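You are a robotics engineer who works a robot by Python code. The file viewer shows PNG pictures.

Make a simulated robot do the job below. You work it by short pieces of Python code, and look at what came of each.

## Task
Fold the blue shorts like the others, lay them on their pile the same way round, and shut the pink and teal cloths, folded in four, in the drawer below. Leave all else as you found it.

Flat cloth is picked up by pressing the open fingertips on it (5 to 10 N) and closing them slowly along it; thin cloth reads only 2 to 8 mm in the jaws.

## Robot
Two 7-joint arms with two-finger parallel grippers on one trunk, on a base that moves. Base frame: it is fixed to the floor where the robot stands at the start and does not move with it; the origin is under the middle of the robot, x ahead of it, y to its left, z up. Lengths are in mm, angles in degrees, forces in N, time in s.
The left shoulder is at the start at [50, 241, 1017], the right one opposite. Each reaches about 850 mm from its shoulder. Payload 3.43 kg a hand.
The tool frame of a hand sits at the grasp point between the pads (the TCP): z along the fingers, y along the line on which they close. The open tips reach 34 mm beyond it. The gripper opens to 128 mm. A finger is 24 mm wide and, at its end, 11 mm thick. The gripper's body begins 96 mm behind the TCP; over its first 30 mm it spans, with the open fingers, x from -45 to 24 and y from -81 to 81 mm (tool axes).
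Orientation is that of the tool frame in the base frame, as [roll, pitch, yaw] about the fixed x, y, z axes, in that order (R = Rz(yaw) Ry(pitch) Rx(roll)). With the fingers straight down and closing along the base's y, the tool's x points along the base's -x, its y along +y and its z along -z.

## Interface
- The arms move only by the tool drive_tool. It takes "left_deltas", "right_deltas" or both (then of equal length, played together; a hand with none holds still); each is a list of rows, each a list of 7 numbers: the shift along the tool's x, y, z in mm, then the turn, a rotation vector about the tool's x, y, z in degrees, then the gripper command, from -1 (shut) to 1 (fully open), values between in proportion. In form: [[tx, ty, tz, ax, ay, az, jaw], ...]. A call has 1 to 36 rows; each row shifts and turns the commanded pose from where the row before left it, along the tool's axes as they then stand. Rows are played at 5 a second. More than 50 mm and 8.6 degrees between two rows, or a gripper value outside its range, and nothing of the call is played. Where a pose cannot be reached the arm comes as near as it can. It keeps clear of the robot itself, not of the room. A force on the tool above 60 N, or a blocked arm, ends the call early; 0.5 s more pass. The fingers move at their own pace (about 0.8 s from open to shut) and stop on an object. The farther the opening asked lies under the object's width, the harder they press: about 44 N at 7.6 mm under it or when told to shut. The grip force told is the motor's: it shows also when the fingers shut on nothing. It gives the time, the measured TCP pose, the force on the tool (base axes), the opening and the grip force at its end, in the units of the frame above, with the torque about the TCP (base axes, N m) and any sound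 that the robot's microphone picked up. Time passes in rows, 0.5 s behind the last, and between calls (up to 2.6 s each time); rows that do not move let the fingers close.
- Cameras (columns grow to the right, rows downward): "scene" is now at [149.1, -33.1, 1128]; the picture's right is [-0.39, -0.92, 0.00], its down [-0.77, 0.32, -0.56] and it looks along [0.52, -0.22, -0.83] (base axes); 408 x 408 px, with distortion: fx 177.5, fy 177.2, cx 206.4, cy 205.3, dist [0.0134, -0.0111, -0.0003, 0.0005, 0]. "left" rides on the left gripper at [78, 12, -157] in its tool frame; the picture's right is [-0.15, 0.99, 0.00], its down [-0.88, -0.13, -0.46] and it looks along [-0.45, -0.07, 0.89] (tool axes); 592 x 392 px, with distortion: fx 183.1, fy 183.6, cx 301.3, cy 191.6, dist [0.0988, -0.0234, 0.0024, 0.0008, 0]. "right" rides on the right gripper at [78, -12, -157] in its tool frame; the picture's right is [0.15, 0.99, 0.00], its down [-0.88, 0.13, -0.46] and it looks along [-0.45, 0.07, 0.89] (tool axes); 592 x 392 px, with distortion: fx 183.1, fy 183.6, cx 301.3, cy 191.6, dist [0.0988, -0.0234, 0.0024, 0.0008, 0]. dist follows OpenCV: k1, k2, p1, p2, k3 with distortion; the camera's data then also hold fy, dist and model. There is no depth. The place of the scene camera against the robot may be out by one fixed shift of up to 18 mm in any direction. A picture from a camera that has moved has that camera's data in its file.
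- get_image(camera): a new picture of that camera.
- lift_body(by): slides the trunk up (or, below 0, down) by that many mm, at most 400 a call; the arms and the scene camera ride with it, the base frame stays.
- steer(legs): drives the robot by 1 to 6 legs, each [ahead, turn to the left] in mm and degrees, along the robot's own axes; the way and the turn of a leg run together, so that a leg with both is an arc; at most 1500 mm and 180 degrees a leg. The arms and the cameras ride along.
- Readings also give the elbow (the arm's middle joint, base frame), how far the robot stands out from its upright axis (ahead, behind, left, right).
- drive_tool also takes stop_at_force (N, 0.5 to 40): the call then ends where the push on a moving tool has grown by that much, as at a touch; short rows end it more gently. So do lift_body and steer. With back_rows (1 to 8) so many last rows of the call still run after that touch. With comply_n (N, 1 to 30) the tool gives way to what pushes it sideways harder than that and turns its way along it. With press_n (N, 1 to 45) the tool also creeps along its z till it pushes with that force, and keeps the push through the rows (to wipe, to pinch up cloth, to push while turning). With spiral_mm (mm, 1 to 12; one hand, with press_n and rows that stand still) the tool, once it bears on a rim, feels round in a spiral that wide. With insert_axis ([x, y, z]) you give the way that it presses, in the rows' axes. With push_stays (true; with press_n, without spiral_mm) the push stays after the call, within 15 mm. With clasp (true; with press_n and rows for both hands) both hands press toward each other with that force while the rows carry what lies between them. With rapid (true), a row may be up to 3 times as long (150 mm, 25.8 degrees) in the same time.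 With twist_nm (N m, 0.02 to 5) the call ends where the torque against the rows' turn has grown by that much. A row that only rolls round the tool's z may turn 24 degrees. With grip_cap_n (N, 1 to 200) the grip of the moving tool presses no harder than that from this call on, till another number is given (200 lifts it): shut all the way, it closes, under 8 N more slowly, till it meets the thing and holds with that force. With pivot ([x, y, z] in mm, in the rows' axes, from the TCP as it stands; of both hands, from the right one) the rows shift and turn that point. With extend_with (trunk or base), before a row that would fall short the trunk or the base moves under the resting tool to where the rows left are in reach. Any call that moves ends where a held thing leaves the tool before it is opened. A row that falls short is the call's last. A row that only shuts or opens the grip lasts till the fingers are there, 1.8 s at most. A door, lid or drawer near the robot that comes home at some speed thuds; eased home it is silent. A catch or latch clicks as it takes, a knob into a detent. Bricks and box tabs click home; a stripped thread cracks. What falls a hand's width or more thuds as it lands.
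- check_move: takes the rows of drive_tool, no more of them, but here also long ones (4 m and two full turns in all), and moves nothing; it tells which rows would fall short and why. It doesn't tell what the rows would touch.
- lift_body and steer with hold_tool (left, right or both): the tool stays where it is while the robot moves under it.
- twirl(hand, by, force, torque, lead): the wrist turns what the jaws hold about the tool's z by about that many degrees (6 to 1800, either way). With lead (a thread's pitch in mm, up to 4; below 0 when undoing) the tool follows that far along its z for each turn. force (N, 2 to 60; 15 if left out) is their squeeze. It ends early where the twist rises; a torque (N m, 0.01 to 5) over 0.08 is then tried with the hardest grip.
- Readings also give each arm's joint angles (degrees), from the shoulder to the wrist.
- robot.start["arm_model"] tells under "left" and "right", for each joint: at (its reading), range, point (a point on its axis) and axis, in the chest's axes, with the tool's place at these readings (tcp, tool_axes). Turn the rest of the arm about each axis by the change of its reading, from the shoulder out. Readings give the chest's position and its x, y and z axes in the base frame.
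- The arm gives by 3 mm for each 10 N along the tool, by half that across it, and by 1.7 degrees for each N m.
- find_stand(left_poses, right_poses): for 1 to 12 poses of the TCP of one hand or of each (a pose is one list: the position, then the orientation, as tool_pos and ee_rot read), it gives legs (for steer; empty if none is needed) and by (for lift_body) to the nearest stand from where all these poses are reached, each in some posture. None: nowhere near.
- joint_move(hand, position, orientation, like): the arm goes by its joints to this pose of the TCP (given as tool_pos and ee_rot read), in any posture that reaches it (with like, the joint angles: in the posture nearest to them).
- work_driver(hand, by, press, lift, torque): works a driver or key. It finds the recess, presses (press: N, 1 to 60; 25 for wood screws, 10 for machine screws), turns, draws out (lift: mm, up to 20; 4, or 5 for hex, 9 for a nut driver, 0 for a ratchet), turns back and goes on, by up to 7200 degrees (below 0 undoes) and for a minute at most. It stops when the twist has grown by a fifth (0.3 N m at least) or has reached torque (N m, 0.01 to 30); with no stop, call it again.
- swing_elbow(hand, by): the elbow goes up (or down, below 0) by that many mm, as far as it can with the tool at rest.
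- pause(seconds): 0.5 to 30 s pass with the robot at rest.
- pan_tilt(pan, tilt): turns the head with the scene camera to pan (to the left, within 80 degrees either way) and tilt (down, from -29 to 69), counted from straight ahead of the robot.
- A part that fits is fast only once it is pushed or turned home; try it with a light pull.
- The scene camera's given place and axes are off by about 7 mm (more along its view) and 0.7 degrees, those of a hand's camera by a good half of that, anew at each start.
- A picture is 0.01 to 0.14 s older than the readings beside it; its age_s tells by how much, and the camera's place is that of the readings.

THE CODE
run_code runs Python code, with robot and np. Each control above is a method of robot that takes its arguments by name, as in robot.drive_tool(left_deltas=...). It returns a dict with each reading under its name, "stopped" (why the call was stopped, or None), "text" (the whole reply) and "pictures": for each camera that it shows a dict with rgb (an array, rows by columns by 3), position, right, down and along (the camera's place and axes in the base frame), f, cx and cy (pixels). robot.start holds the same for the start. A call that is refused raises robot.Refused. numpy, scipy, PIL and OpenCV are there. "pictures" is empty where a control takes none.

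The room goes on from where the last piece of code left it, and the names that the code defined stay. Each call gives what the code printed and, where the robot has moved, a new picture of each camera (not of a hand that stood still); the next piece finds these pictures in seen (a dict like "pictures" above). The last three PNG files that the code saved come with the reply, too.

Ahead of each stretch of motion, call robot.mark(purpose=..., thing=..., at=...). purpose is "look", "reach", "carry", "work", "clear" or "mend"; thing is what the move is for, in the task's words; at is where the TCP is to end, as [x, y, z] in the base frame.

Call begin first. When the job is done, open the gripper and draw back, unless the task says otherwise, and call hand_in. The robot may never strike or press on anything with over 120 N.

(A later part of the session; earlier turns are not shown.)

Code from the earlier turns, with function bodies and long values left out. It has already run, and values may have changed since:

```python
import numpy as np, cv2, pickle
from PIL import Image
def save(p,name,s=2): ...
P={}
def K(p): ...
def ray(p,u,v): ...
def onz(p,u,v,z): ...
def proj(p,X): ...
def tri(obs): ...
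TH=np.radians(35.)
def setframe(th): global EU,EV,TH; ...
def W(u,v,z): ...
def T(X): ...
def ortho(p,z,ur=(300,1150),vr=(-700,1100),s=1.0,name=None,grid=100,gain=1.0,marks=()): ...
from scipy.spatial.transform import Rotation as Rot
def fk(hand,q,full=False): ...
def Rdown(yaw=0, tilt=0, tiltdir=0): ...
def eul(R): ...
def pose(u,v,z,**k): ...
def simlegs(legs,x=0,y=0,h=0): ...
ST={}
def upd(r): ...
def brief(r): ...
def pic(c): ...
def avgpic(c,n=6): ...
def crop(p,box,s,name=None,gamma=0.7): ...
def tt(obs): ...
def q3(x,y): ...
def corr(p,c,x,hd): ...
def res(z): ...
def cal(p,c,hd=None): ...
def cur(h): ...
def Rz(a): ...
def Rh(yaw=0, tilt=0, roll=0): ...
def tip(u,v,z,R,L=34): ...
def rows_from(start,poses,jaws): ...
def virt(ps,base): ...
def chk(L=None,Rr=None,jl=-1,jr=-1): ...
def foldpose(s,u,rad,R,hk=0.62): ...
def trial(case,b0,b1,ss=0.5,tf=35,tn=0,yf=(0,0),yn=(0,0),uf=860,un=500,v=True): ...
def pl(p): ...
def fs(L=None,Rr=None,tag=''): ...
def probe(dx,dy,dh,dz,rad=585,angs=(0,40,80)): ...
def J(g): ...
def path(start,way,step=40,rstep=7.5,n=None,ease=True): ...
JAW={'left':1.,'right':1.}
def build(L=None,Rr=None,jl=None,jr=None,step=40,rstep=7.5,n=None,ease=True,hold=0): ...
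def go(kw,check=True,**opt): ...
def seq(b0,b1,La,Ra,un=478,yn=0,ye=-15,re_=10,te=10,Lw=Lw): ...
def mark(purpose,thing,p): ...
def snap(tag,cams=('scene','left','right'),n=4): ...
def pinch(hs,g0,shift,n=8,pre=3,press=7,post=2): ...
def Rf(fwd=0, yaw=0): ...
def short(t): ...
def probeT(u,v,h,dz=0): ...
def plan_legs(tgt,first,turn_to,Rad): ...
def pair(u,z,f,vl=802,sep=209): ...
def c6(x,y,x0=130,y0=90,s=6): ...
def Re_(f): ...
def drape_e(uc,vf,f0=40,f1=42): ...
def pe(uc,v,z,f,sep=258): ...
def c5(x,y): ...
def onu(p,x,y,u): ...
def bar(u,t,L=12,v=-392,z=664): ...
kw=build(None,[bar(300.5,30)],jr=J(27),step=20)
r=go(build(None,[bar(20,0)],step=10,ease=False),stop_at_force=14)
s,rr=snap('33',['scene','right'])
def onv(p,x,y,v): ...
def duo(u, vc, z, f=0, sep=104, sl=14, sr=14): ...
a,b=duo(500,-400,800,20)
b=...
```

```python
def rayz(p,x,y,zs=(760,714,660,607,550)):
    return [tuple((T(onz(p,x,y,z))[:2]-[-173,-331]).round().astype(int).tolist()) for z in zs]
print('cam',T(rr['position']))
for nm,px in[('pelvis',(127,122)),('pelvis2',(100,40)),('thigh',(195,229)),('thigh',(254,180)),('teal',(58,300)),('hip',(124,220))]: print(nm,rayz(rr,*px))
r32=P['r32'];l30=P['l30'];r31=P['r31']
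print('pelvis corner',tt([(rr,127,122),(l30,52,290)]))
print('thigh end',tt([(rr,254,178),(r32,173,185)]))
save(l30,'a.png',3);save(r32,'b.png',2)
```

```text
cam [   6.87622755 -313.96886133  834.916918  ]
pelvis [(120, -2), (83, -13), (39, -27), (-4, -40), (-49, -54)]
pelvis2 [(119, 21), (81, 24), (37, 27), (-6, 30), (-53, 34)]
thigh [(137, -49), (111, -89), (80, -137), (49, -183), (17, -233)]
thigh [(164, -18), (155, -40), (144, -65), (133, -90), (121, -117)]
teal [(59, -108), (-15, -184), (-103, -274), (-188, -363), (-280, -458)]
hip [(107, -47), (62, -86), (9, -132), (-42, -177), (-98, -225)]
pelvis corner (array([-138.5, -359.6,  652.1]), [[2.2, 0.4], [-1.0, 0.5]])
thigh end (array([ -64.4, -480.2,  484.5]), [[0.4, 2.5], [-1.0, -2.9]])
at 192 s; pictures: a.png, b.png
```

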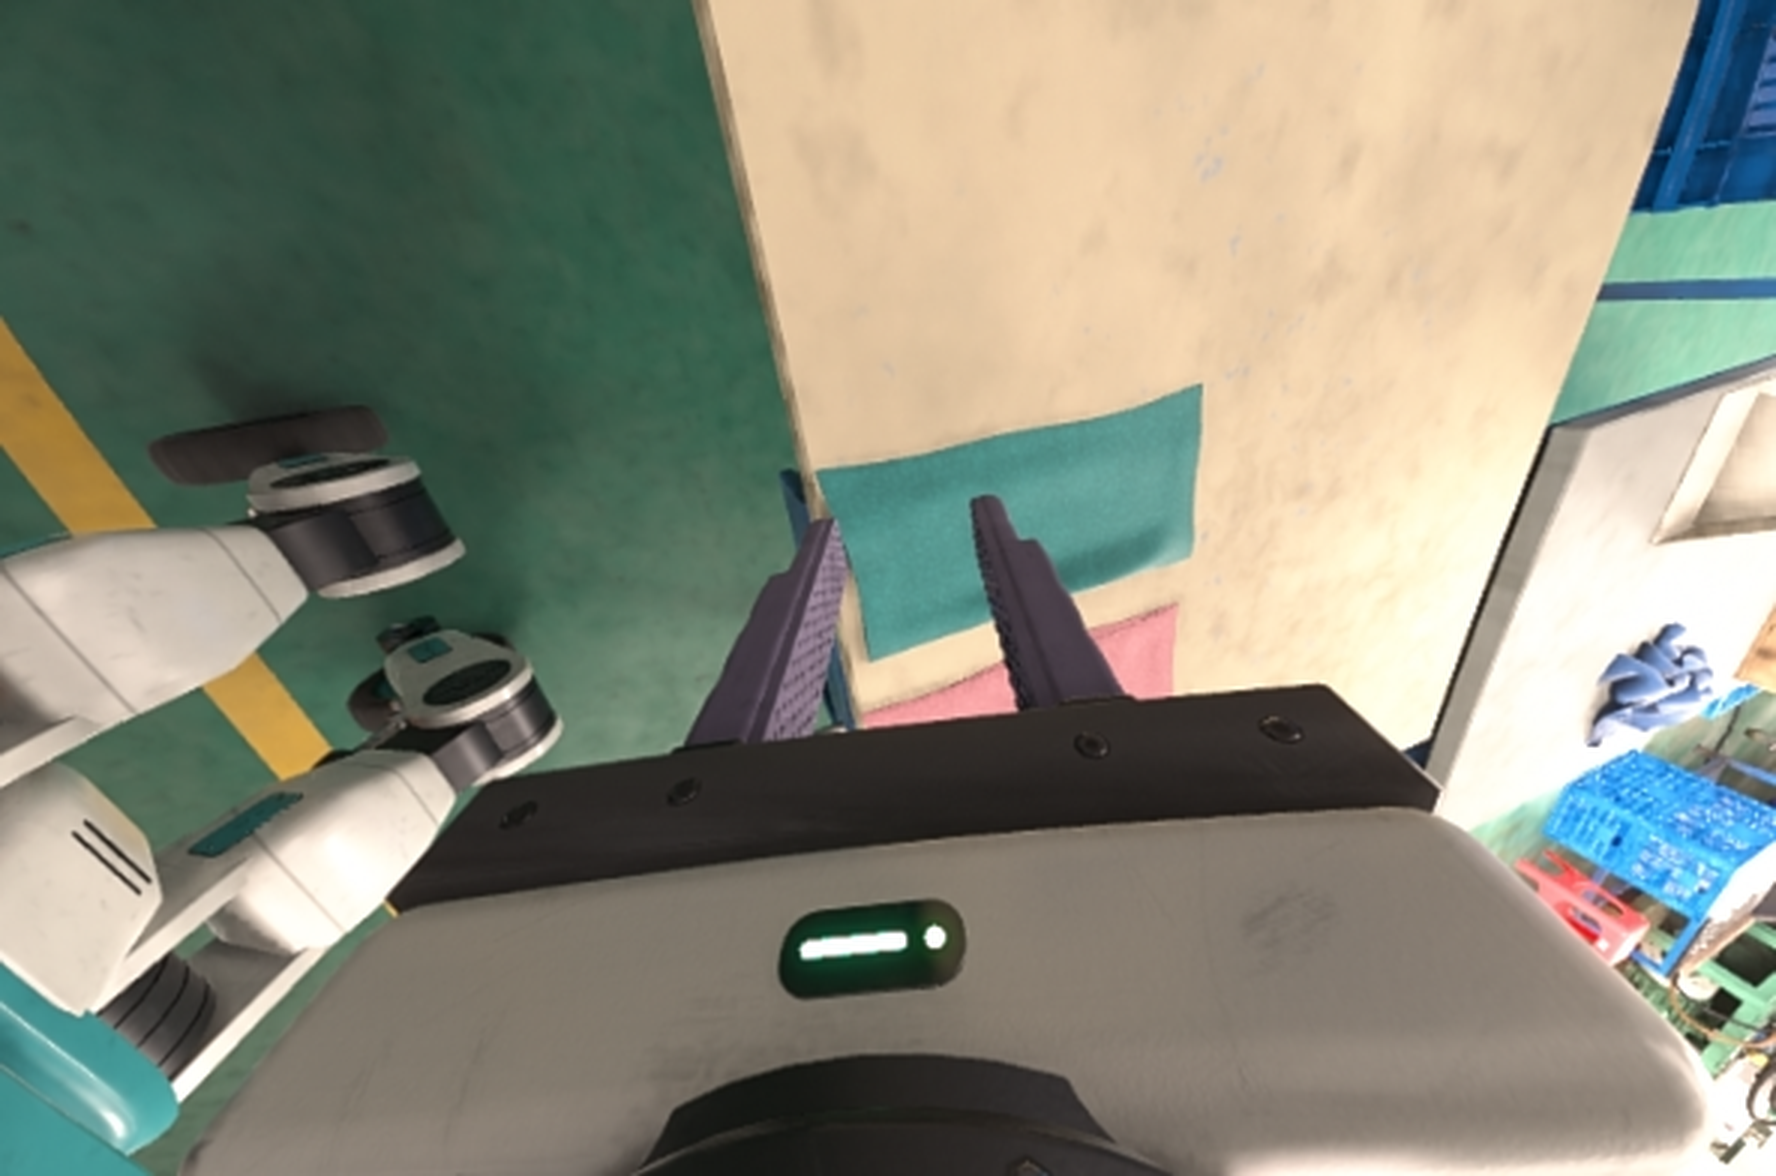

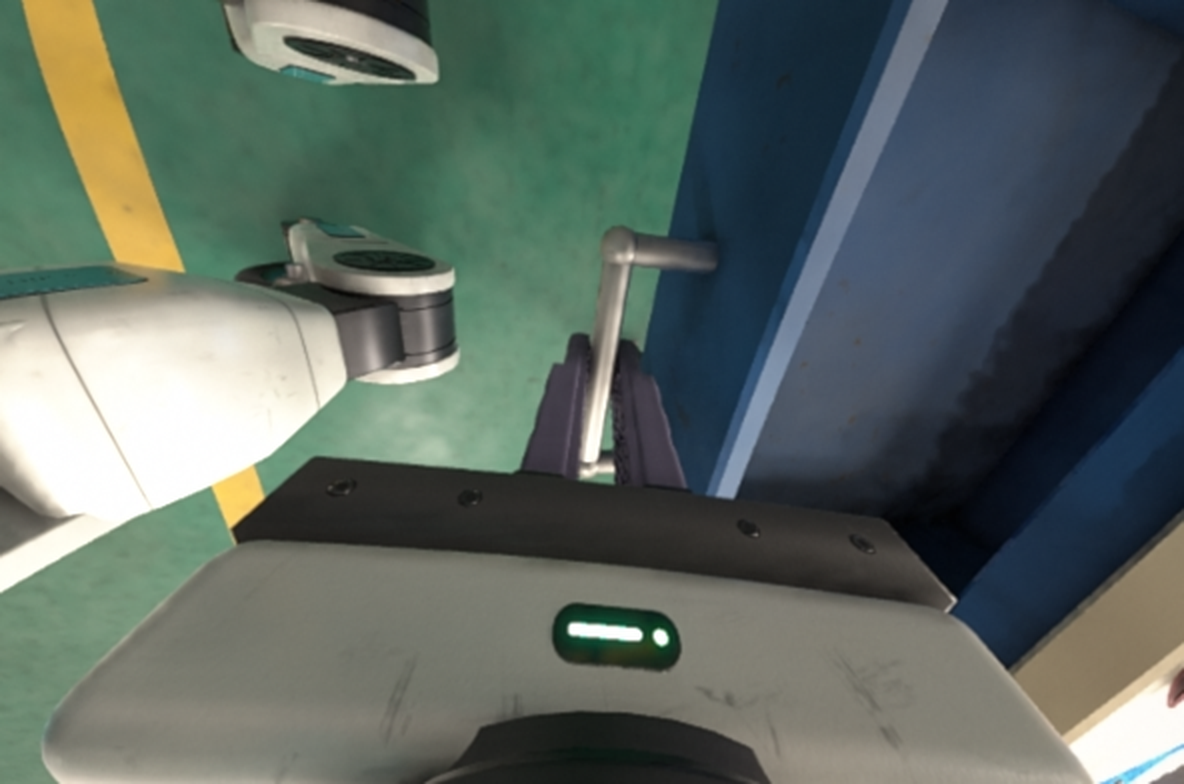

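```python
def indrawer(vc,uf=160,zf=614,s=13):
    return [duo(318,vc,955,16,sl=s,sr=s),duo(328,vc,zf+160,16,sl=s,sr=s),duo(uf+140,vc,zf+128,16,sl=s,sr=s),duo(uf+72,vc,zf+70,16,sl=s,sr=s),duo(uf+6,vc,zf+24,17,sl=s,sr=s),duo(uf-18,vc,zf+28,14,sl=s,sr=s),duo(uf-20,vc,zf+150,5,sl=s,sr=s)]
for b in[(-108,-331,0.8),(-115,-331,2)]:
  for s_ in(11,13):
    sq=[duo(350,-330,900,10,200)]
    for vc,vd in[(-402,-480),(-210,-302)]:
        sq+=[duo(502,vc,850,sl=s_,sr=s_),duo(502,vc,803,sl=s_,sr=s_),duo(490,vc,965,8,sl=s_,sr=s_)]+indrawer(vd,s=s_)+[duo(250,vd,880,5)]
    print(b,s_,short(chk(virt([a for a,_ in sq],b),virt([a for _,a in sq],b))['text']))
```

```text
(-108, -331, 0.8) 11 [('right', '11, 12, 13, 14 ', 'joint 4 at its end (1 is at the shoulder)', '81.0')]
(-108, -331, 0.8) 13 [('left', '22 ', 'joint 4 at its end (1 is at the shoulder)', '11.0'), ('right', '11, 12, 14 ', 'joint 4 at its end (1 is at the shoulder)', '76.0')]
(-115, -331, 2) 11 [('left', '3 ', "the arm would meet the robot's body", '47.0'), ('right', '11, 12, 13, 14 ', 'joint 4 at its end (1 is at the shoulder)', '79.0')]
(-115, -331, 2) 13 [('right', '11, 12, 14 ', 'joint 4 at its end (1 is at the shoulder)', '73.0')]
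at 192 s; pictures: scene
```

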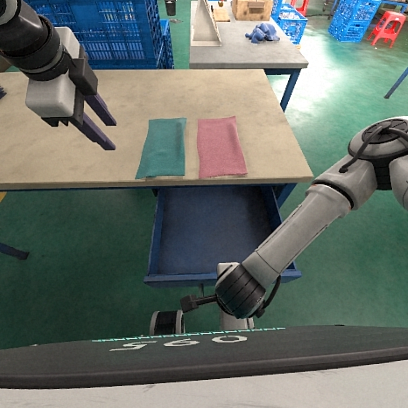

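```python
def indrawer(vc,uf=160,zf=614,sl=13,sr=13):
    k=dict(sl=sl,sr=sr)
    return [duo(318,vc,955,16,**k),duo(328,vc,zf+160,16,**k),duo(uf+140,vc,zf+128,16,**k),duo(uf+72,vc,zf+70,16,**k),duo(uf+6,vc,zf+24,17,**k),duo(uf-18,vc,zf+28,14,**k),duo(uf+20,vc,zf+120,2,**k)]
for b in[(-108,-331,0.8),(-106,-331,3),(-102,-331,3)]:
  for sl,sr in((11,17),(9,20)):
    sq=[duo(350,-330,900,10,200)]
    for vc,vd,a,c in[(-402,-480,14,13),(-210,-302,sl,sr)]:
        sq+=[duo(502,vc,850,sl=a,sr=c),duo(502,vc,803,sl=a,sr=c),duo(490,vc,965,8,sl=a,sr=c)]+indrawer(vd,sl=a,sr=c)+[duo(290,vd,880,0)]
    print(b,sl,sr,short(chk(virt([a for a,_ in sq],b),virt([a for _,a in sq],b))['text']))
```

```text
(-108, -331, 0.8) 11 17 every row is in reach
(-108, -331, 0.8) 9 20 every row is in reach
(-106, -331, 3) 11 17 every row is in reach
(-106, -331, 3) 9 20 [('right', '20 ', 'joint 5 at its end (1 is at the shoulder)', '4.0')]
(-102, -331, 3) 11 17 every row is in reach
(-102, -331, 3) 9 20 [('right', '21 ', 'joint 5 at its end (1 is at the shoulder)', '25.0')]
at 192 s; pictures: scene
```

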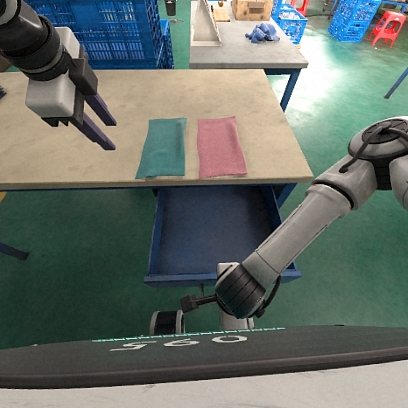

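```python
JAW['right']=J(34)
kw=build(None,[tip(24,-392,705,Rf(0)),tip(120,-420,800,Rf(0)),tip(330,-460,890,Rh(-90,-10))],jr=[J(34),J(34),J(48),J(48)],step=40)
kw['right_deltas']=[[0,0,0,0,0,0,J(34)]]*3+kw['right_deltas']
Lh,Rh_=duo(502,-402,845,sl=14,sr=13)
mark('reach','pink cloth',Lh)
r=go(kw)
if r:
    s,=snap('34',['scene']);print('front',T(onz(s,*q3(432,846),714)));crop(s,(135,175,315,295),6,'b.png',gamma=0.6)
```

```text
NOT RUN: right hand would fall short: row 6, 7, 8, 9, 10, 11, 12, 13, 14, 15, 16, 17 (row 6: the arm would meet the robot's body; short by 27.0 mm and 0.0 degrees; another posture of the arm reaches the last pose; with extend_with the robot looks for a place from which the rows are in reach)
at 192 s; pictures: scene
```

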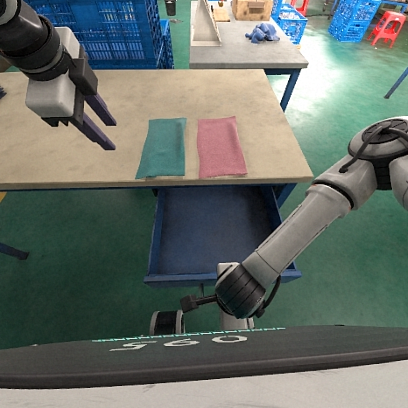

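```python
for nm,w in [('a',[tip(20,-394,680,Rf(-6)),tip(24,-400,732,Rh(-90,-6,-14)),tip(120,-430,800,Rh(-90,-10,-14)),tip(330,-460,890,Rh(-90,-10))]),
 ('b',[tip(20,-394,675,Rf(-8)),tip(18,-402,732,Rh(-90,-12,-20)),tip(120,-430,790,Rh(-90,-12,-16)),tip(330,-460,890,Rh(-90,-10))])]:
    kw=build(None,w,jr=[J(28),J(28),J(48),J(48)],step=35);JAW['right']=-1
    print(nm,short(robot.check_move(**kw)['text']))
```

```text
a every row is in reach
b every row is in reach
at 192 s; pictures: scene
```

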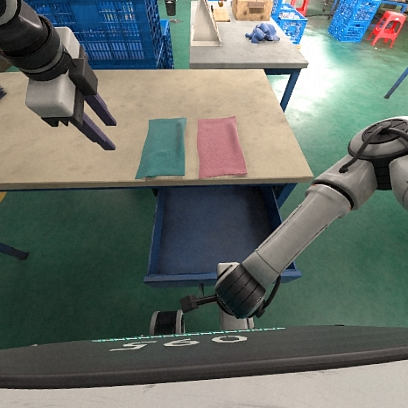

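```python
JAW['right']=J(28)
w=[tip(19,-394,680,Rf(-6)),tip(22,-400,734,Rh(-90,-6,-14)),tip(120,-430,805,Rh(-90,-10,-14)),tip(330,-460,890,Rh(-90,-10))]
kw=build(None,w,jr=[J(28),J(28),J(48),J(48)],step=35)
kw['right_deltas']=[[0,0,0,0,0,0,J(28)]]*3+kw['right_deltas']
mark('clear','drawer',w[-1])
r=go(kw)
if r:
    s,=snap('34',['scene']);print('front',T(onz(s,*q3(432,846),714)));crop(s,(135,175,315,305),6,'b.png',gamma=0.6)
```

```text
t=196.8 stop=None
 left T=[ 335.4 -132.6  981.6] F=[ 0.1 -1.4 -1.9] gap=50.2 gf=0.2 q=[94.7, 45.3, -80.3, 109.4, 77.8, -91.6, -26.7]
 right T=[ 327.3 -465.7  910.9] F=[-2.6  1.5 -0.2] gap=47.8 gf=0.0 q=[103.6, 36.0, -104.9, 90.1, -71.0, 76.7, -38.7]
 base [-173. -331.] hd 0.8 chest z 1118
  >right joints allow a turn about the tool's z of: [230.0, -130.0]
front [  71.44776579 -183.54214577  714.        ]
at 197 s; pictures: scene, right, b.png
```

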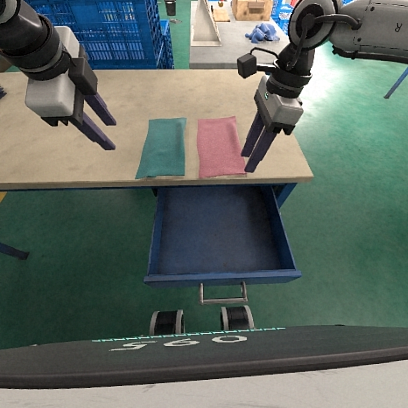

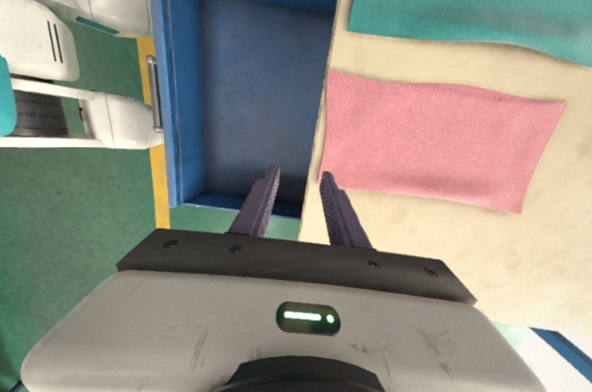

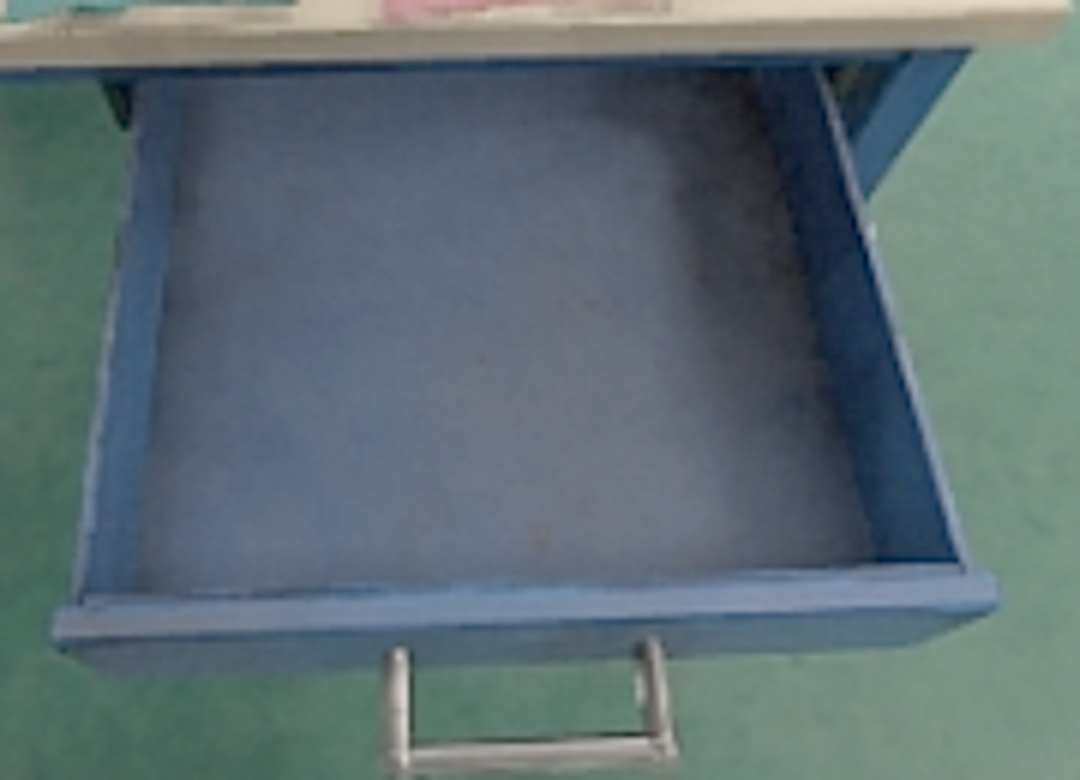

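```python
rr,=snap('34',['right'])
print('floor corner',onu(rr,205,192,88),onv(rr,205,192,-590),'rim',onu(rr,184,203,88),'panel',onu(rr,169.5,208,68))
Lh,Rh_=duo(502,-402,845,sl=14,sr=13)
mark('reach','pink cloth',Lh)
r=brief(robot.steer(legs=[[66,1]]))
r=go(build([tip(470,-290,900,Rh(-90,8,8)),Lh],[Rh_],jl=J(48),step=35))
if r:
    s,l,rr=snap('35');save(s,'b.png',3)
    a=ortho(s,794,ur=(300,720),vr=(-540,-80),s=1.4,grid=50);b=ortho(l,794,ur=(300,720),vr=(-540,-80),s=1.4,grid=50);c=ortho(rr,794,ur=(300,720),vr=(-540,-80),s=1.4,grid=50)
    Image.fromarray(np.hstack([a,b,c])).save('a.png')
```

```text
floor corner [  88.  -597.8  611.9] [  98.1 -590.   632.1] rim [  88.  -595.7  698.2] panel [  68.  -604.3  712.3]
t=198.0 stop=None
 left T=[ 398.5 -123.   981.3] F=[-0.5 -1.7  0. ] gap=50.2 gf=0.1 q=[94.7, 45.3, -80.3, 109.4, 77.8, -91.5, -26.7]
 right T=[ 396.3 -456.1  910.8] F=[-1.7  1.3 -1.2] gap=47.8 gf=0.1 q=[103.6, 36.0, -104.9, 90.1, -71.1, 76.7, -38.6]
 base [-107. -326.] hd 2.0 chest z 1118
t=200.7 stop=None
 left T=[ 501.4 -342.4  877.8] F=[ 0.   0.2 -0.3] gap=47.3 gf=0.2 q=[85.8, -6.5, -77.9, 30.6, 88.7, -84.8, -55.7]
 right T=[ 501.8 -462.2  878.4] F=[-1.8 -0.6 -1.1] gap=47.8 gf=0.0 q=[95.1, 24.5, -102.1, 58.4, -69.9, 76.7, -57.1]
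 base [-106. -326.] hd 2.0 chest z 1115
  >left joints allow a turn about the tool's z of: [110.0, -220.0]
  >right joints allow a turn about the tool's z of: [240.0, -110.0]
at 201 s; pictures: scene, right, left, b.png, a.png
```

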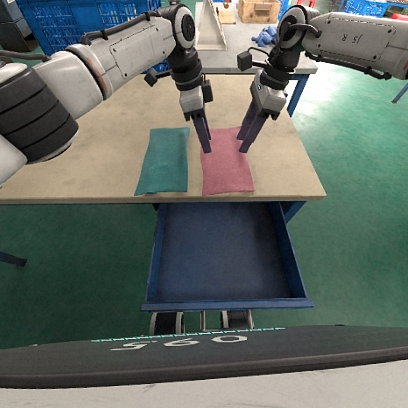

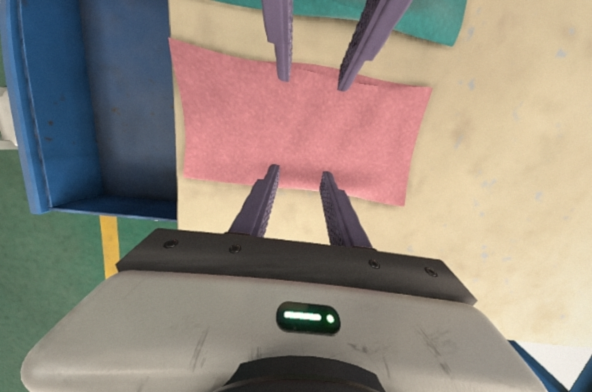

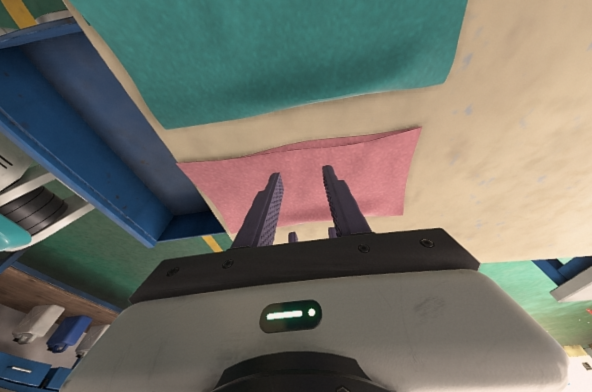

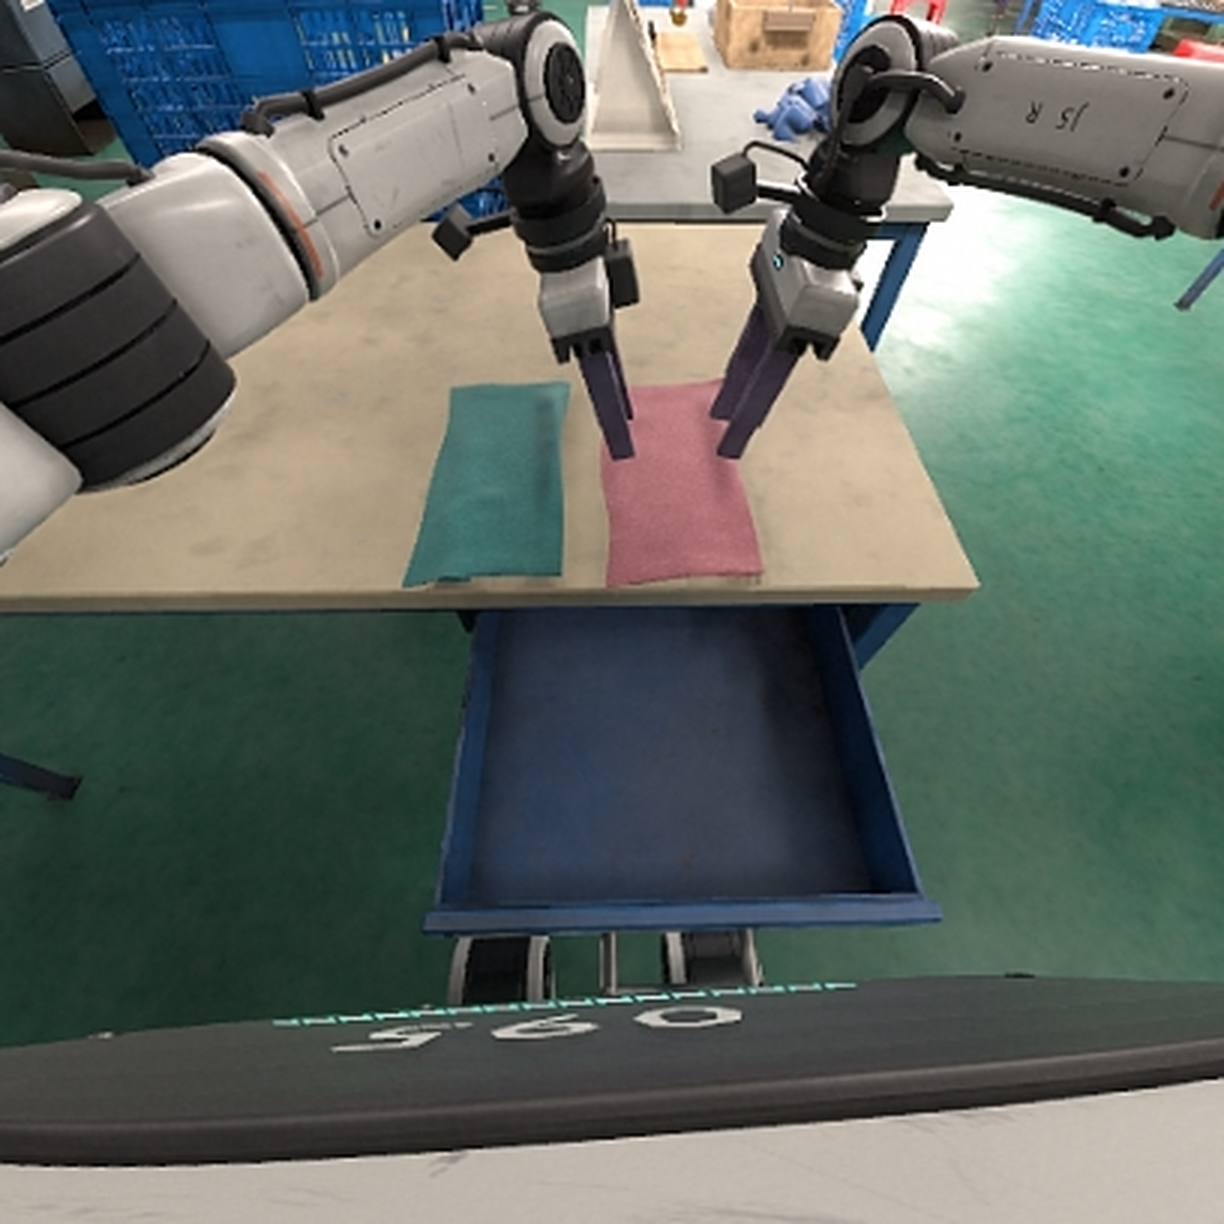

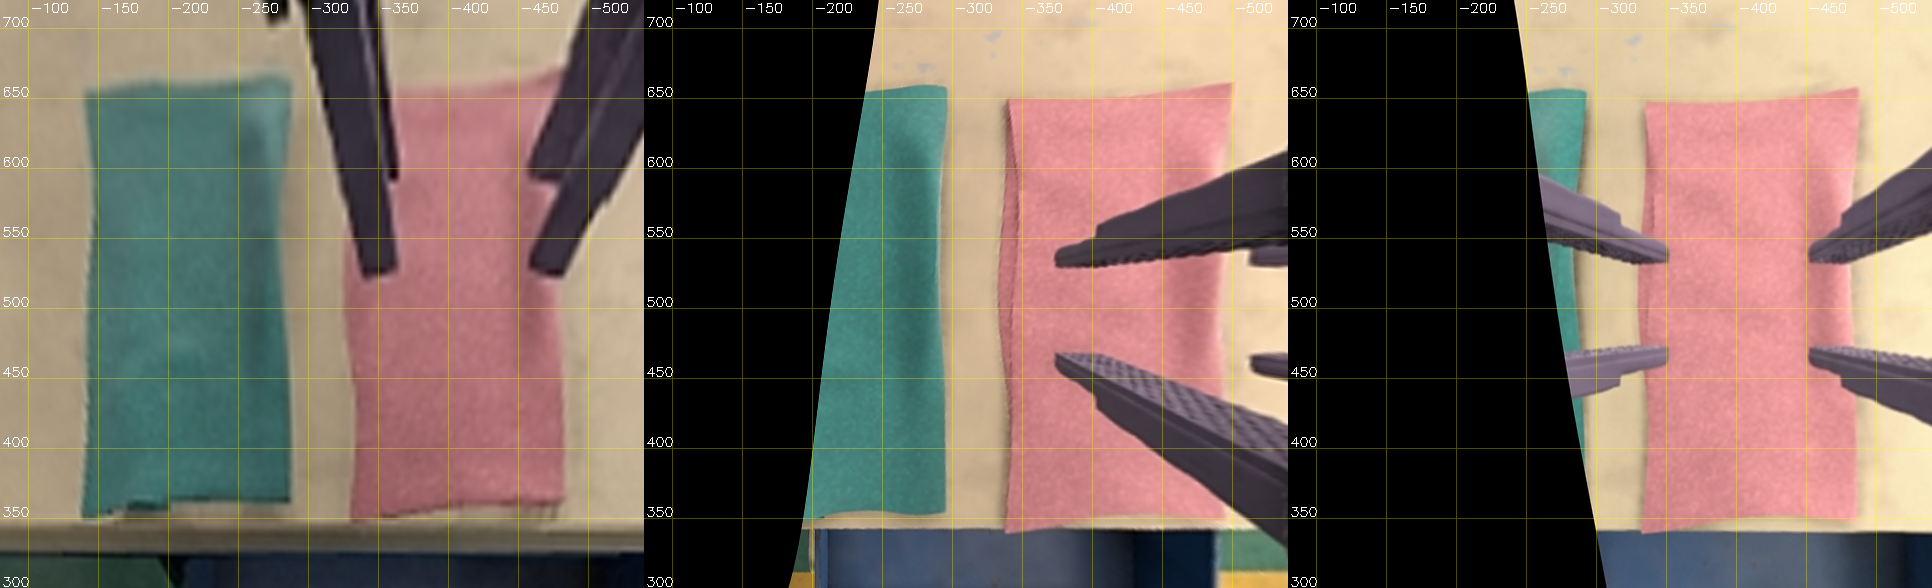

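```python
Lh=duo(497,-412,807,sl=14,sr=13)[0];Rh_=duo(503,-412,807,sl=14,sr=13)[1]
mark('reach','pink cloth',Lh)
r=go(build([Lh],[Rh_],step=25))
if r:
    r=pinch(['left','right'],{'left':48,'right':48},{'left':0,'right':0},pre=3,n=8,press=7,post=3)
    s,l,rr=snap('36')
    Image.fromarray(np.hstack([crop(l,(150,90,450,260),3),crop(rr,(150,40,450,210),3)])).save('b.png')
```

```text
t=201.7 stop=None
 left T=[ 497.9 -350.5  839.7] F=[0.1 1.5 0.2] gap=47.3 gf=0.0 q=[81.7, -7.8, -78.7, 29.6, 86.7, -80.9, -56.1]
 right T=[ 502.9 -471.6  840. ] F=[-1.5  1.2  2.5] gap=47.8 gf=0.1 q=[90.9, 24.9, -102.9, 57.4, -71.2, 73.0, -59.1]
 base [-106. -326.] hd 2.0 chest z 1120
  >left joints allow a turn about the tool's z of: [110.0, -220.0]
  >right joints allow a turn about the tool's z of: [240.0, -110.0]
t=210.0 stop=None
 left T=[ 498.1 -353.8  838.8] F=[-0.6  0.5  5.9] gap=7.8 gf=10.0 q=[81.5, -8.7, -78.1, 28.1, 86.3, -80.6, -56.9]
 right T=[ 503.2 -468.9  837.5] F=[-2.6  1.3  7.8] gap=3.2 gf=44.4 q=[90.4, 24.6, -102.6, 57.0, -71.4, 72.6, -59.6]
 base [-106. -326.] hd 2.0 chest z 1119
  >left joints allow a turn about the tool's z of: [110.0, -230.0]
  >right joints allow a turn about the tool's z of: [240.0, -110.0]
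at 210 s; pictures: scene, right, left, b.png
```

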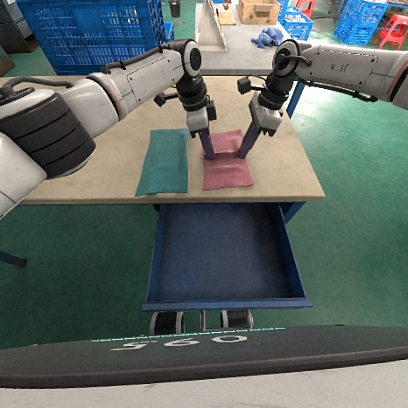

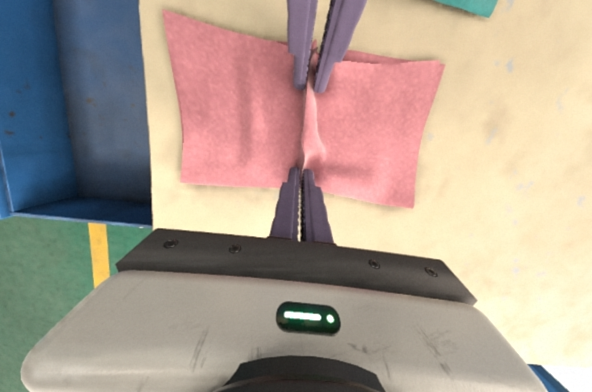

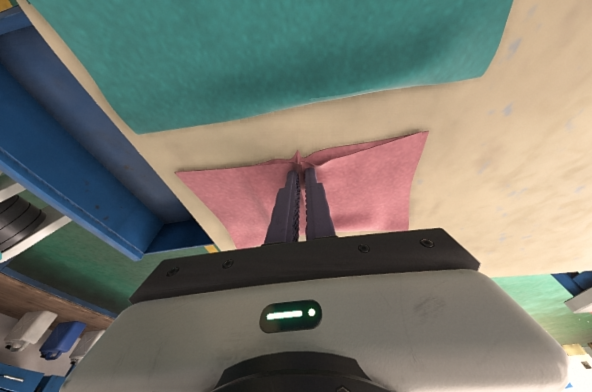

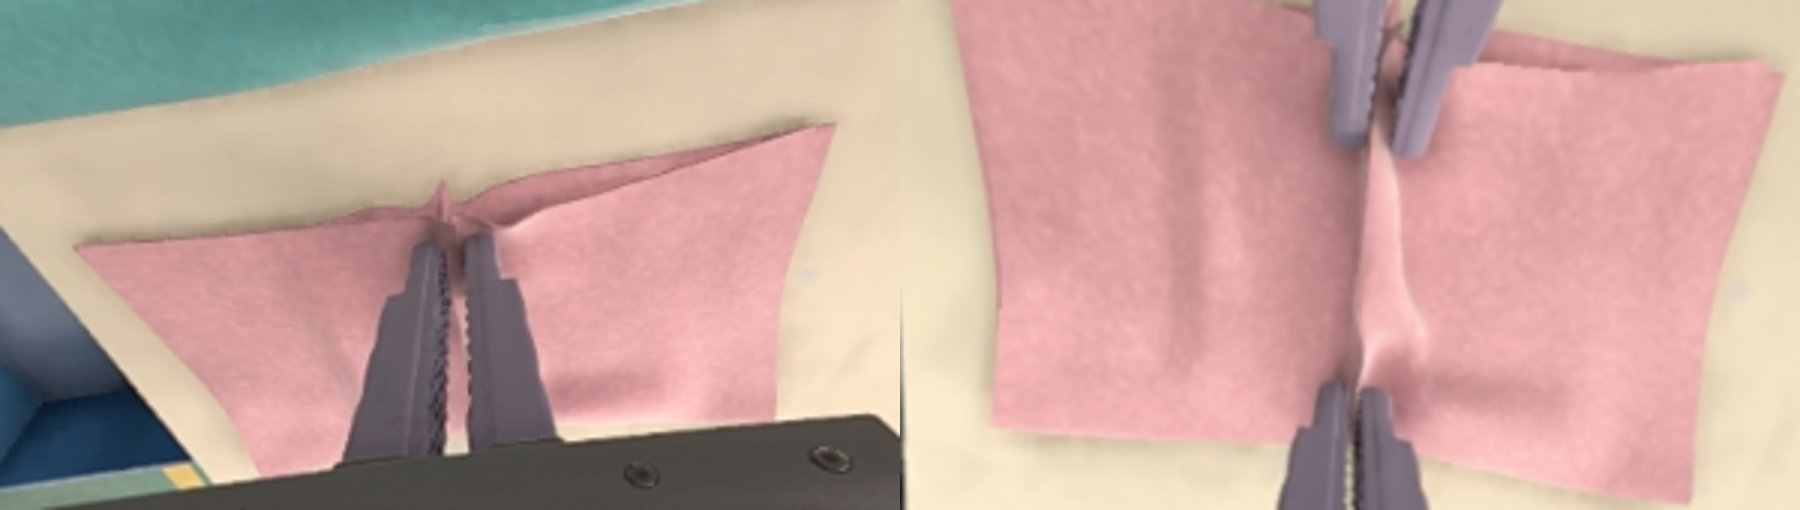

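```python
k=dict(sl=14,sr=13,sep=104)
w=[duo(500,-412,890,2,**k),duo(470,-420,965,8,**k),duo(318,-480,955,16,**k)]
mark('carry','pink cloth',duo(166,-480,638,17,**k)[0])
kw=build([a for a,b in w],[b for a,b in w],step=26,hold=1)
for q in kw: kw[q]=[[0,0,0,0,0,0,-1]]*2+kw[q]
r=go(kw)
if r:
    s,l,rr=snap('37');crop(s,(160,80,320,240),7,'a.png')
    Image.fromarray(np.hstack([crop(l,(150,60,450,260),3),crop(rr,(150,30,450,230),3)])).save('b.png')
```

```text
t=214.4 stop=None
 left T=[ 309.5 -420.2  981.3] F=[ 1.2 -1.4 -0.3] gap=2.7 gf=44.0 q=[92.7, 4.6, -77.9, 99.4, 78.7, -88.6, 0.6]
 right T=[ 309.4 -538.1  983.8] F=[-1.4 -1.6  0.1] gap=3.2 gf=44.1 q=[114.4, 67.4, -99.3, 127.0, -82.0, 76.5, -29.4]
 base [-106. -326.] hd 2.0 chest z 1120
  >left joints allow a turn about the tool's z of: [170.0, -180.0]
  >right joints allow a turn about the tool's z of: [200.0, -140.0]
at 215 s; pictures: scene, right, left, a.png, b.png
```

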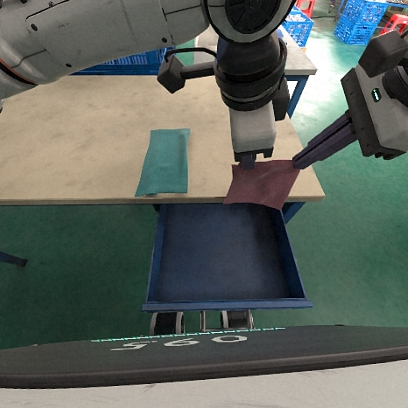

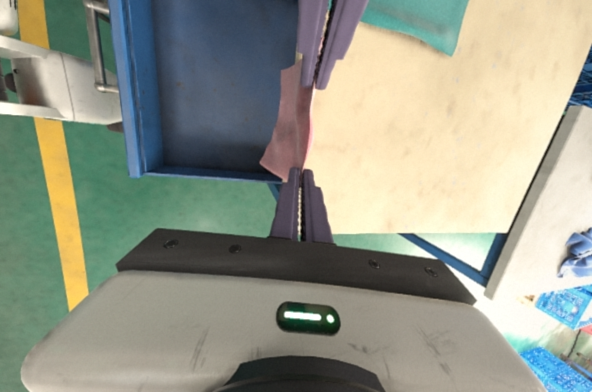

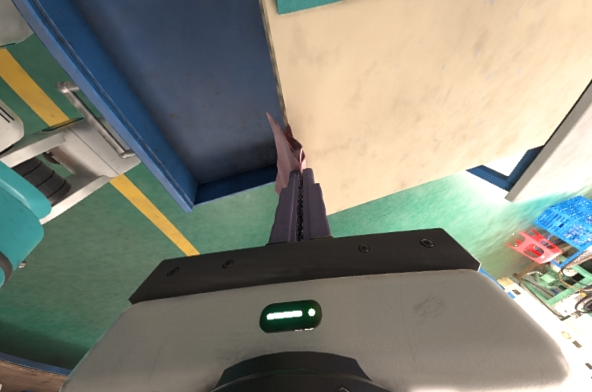

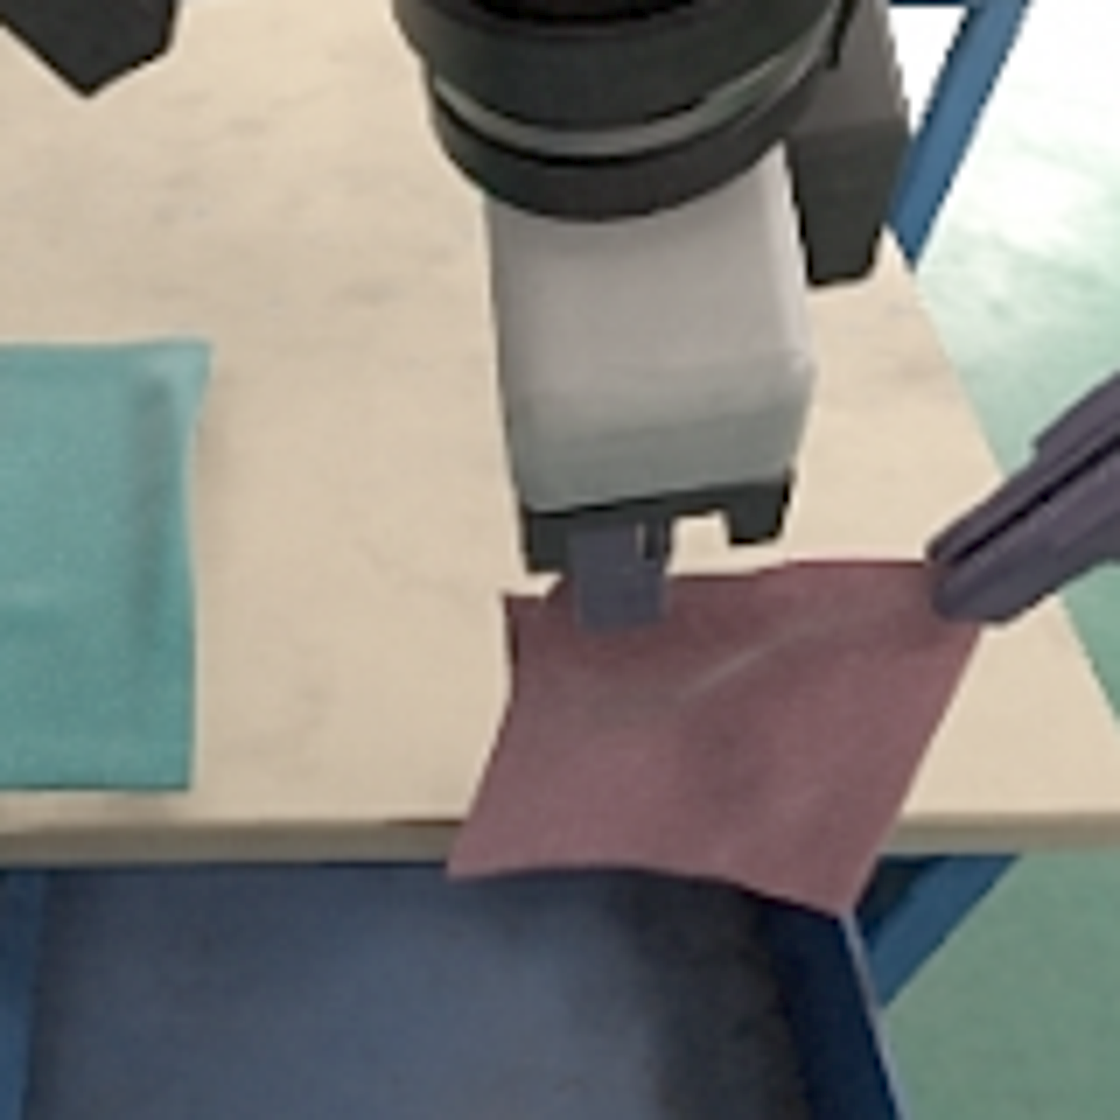

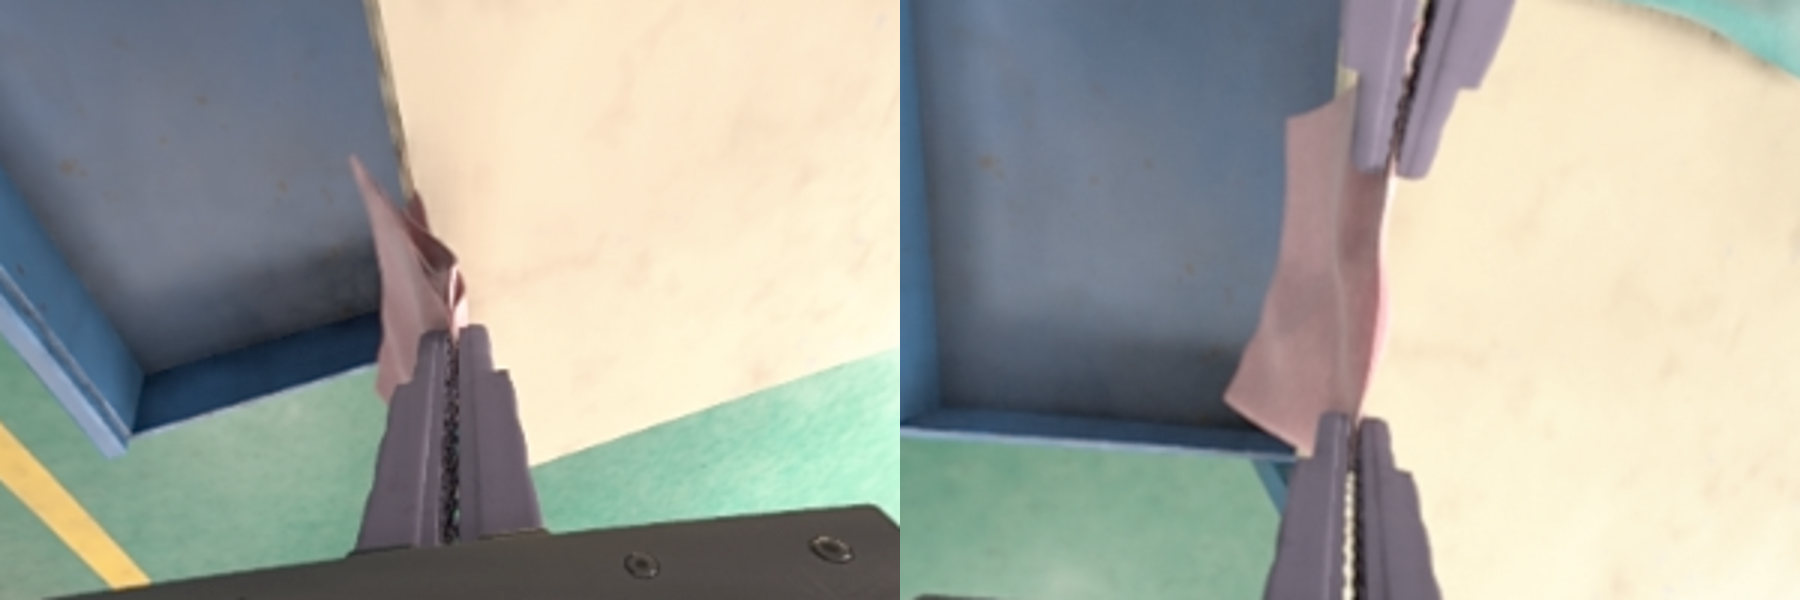

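```python
S=lambda x,y:c6(x,y,160,80,7);Lc=lambda x,y:c6(x,y,150,60,3);Rc=lambda x,y:c6(x-900,y,150,30,3)
print('near right',tt([(s,*S(845,915)),(rr,*Rc(1227,400))]))
print('near left',tt([(s,*S(448,878)),(rr,*Rc(1287,119)),(l,*Lc(350,155))]))
print('far left',tt([(s,*S(392,822)),(l,*Lc(412,190))]))
print('floor corner',tt([(l,*Lc(143,373)),(rr,*Rc(940,406)),(P['r34'],205,192),(P['r35'],101,198)]))
print('spot',tt([(l,*Lc(68,166)),(rr,*Rc(989,163))]),tt([(l,*Lc(282,186)),(rr,*Rc(1190,268))]))
print('panel corner',tt([(l,*Lc(113,457)),(rr,128.5,177),(s,313.5,306)]))
```

```text
near right (array([ 285.9, -537.6,  811.3]), [[0.8, 0.4], [0.9, -0.9]])
near left (array([ 309.1, -391.1,  807.1]), [[0.8, -0.2], [1.5, 0.3], [-2.1, -1.3]])
far left (array([ 322.3, -383.4,  847.1]), [[6.9, -4.9], [-10.5, -13.3]])
floor corner (array([  91.2, -593.3,  621.7]), [[0.4, 1.1], [0.7, 1.1], [-0.7, -0.4], [0.9, -2.1]])
spot (array([ 129.1, -412.7,  619.2]), [[-0.1, 0.0], [0.1, 0.1]]) (array([ 267. , -457.3,  621. ]), [[-0.2, 0.0], [0.2, 0.1]])
panel corner (array([  71.4, -600.5,  716.6]), [[-1.5, 0.0], [2.3, -0.1], [0.9, -0.0]])
at 215 s; pictures: none, as the robot has not moved
```

```python
vc=-484
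w=[duo(312,vc,860,32,**k),duo(321,vc,779,42,**k)]
w2=[duo(295,vc,767,40,**k),duo(262,vc,751,35,**k),duo(215,vc,712,25,**k),duo(175,vc,668,17,**k),duo(150,vc,642,13,**k)]
w3=[duo(134,vc,644,4,**k),duo(165,vc,720,-6,**k),duo(290,vc,880,0,**k)]
print(short(chk([a for a,b in w+w2+w3],[b for a,b in w+w2+w3])['text']))
r=go(build([a for a,b in w],[b for a,b in w],step=22,hold=1))
if r:
    s,l,rr=snap('38');crop(s,(160,140,320,300),7,'a.png',gamma=0.6)
    Image.fromarray(np.hstack([crop(l,(120,60,420,260),3),crop(rr,(120,30,420,230),3)])).save('b.png')
```

```text
[('right', '2, 4, 5 ', 'joint 4 at its end (1 is at the shoulder)', '84.0')]
NOT RUN: right hand would fall short: row 6 (row 6: joint 4 at its end (1 is at the shoulder); short by 5.0 mm and 1.0 degrees; another posture of the arm reaches the last pose; with extend_with the robot looks for a place from which the rows are in reach)
at 216 s; pictures: scene
```

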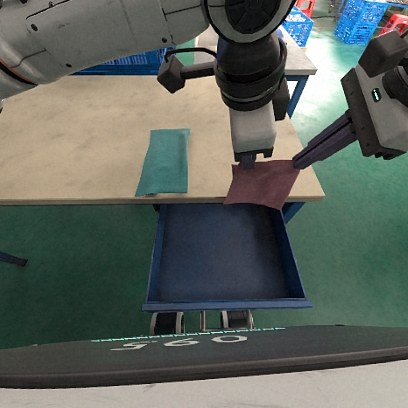

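```python
for t in(34,30,27,24):
    w=[duo(316,vc,860,22,**k),duo(323,vc,779,t,**k)]
    w2=[duo(295,vc,767,t-4,**k),duo(262,vc,751,t-9,**k),duo(215,vc,712,min(t-13,18),**k),duo(175,vc,668,14,**k),duo(150,vc,642,13,**k)]
    w3=[duo(134,vc,644,4,**k),duo(165,vc,720,-6,**k),duo(290,vc,880,0,**k)]
    ww=w+w2+w3
    L=path(cur('left'),[a for a,b in ww],n=36,ease=False);Rr=path(cur('right'),[b for a,b in ww],n=36,ease=False)
    print(t,short(chk(L,Rr)['text']))
```

```text
34 every row is in reach
30 every row is in reach
27 every row is in reach
24 every row is in reach
at 216 s; pictures: scene
```

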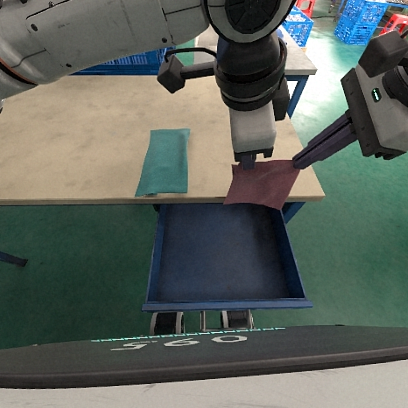

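```python
t=33
w=[duo(314,vc,860,22,**k),duo(322,vc,779,t,**k)]
r=go(build([a for a,b in w],[b for a,b in w],step=22,hold=1))
if r:
    s,l,rr=snap('38');crop(s,(160,140,320,300),7,'a.png',gamma=0.6)
    Image.fromarray(np.hstack([crop(l,(120,60,420,260),3),crop(rr,(120,30,420,230),3)])).save('b.png')
```

```text
t=218.8 stop=None
 left T=[ 304.3 -423.8  806.3] F=[-0.9 -1.9  0.3] gap=2.7 gf=44.6 q=[78.4, 3.4, -103.1, 108.3, 38.3, -77.5, 18.6]
 right T=[ 304.5 -543.9  806.4] F=[-2.8 -3.6  1.2] gap=3.1 gf=44.5 q=[88.2, 73.4, -118.3, 137.7, -147.2, 50.0, -6.4]
 base [-106. -326.] hd 2.0 chest z 1118
  >left joints allow a turn about the tool's z of: [140.0, -200.0]
  >right joints allow a turn about the tool's z of: [190.0, -180.0]
at 219 s; pictures: scene, right, left, a.png, b.png
```

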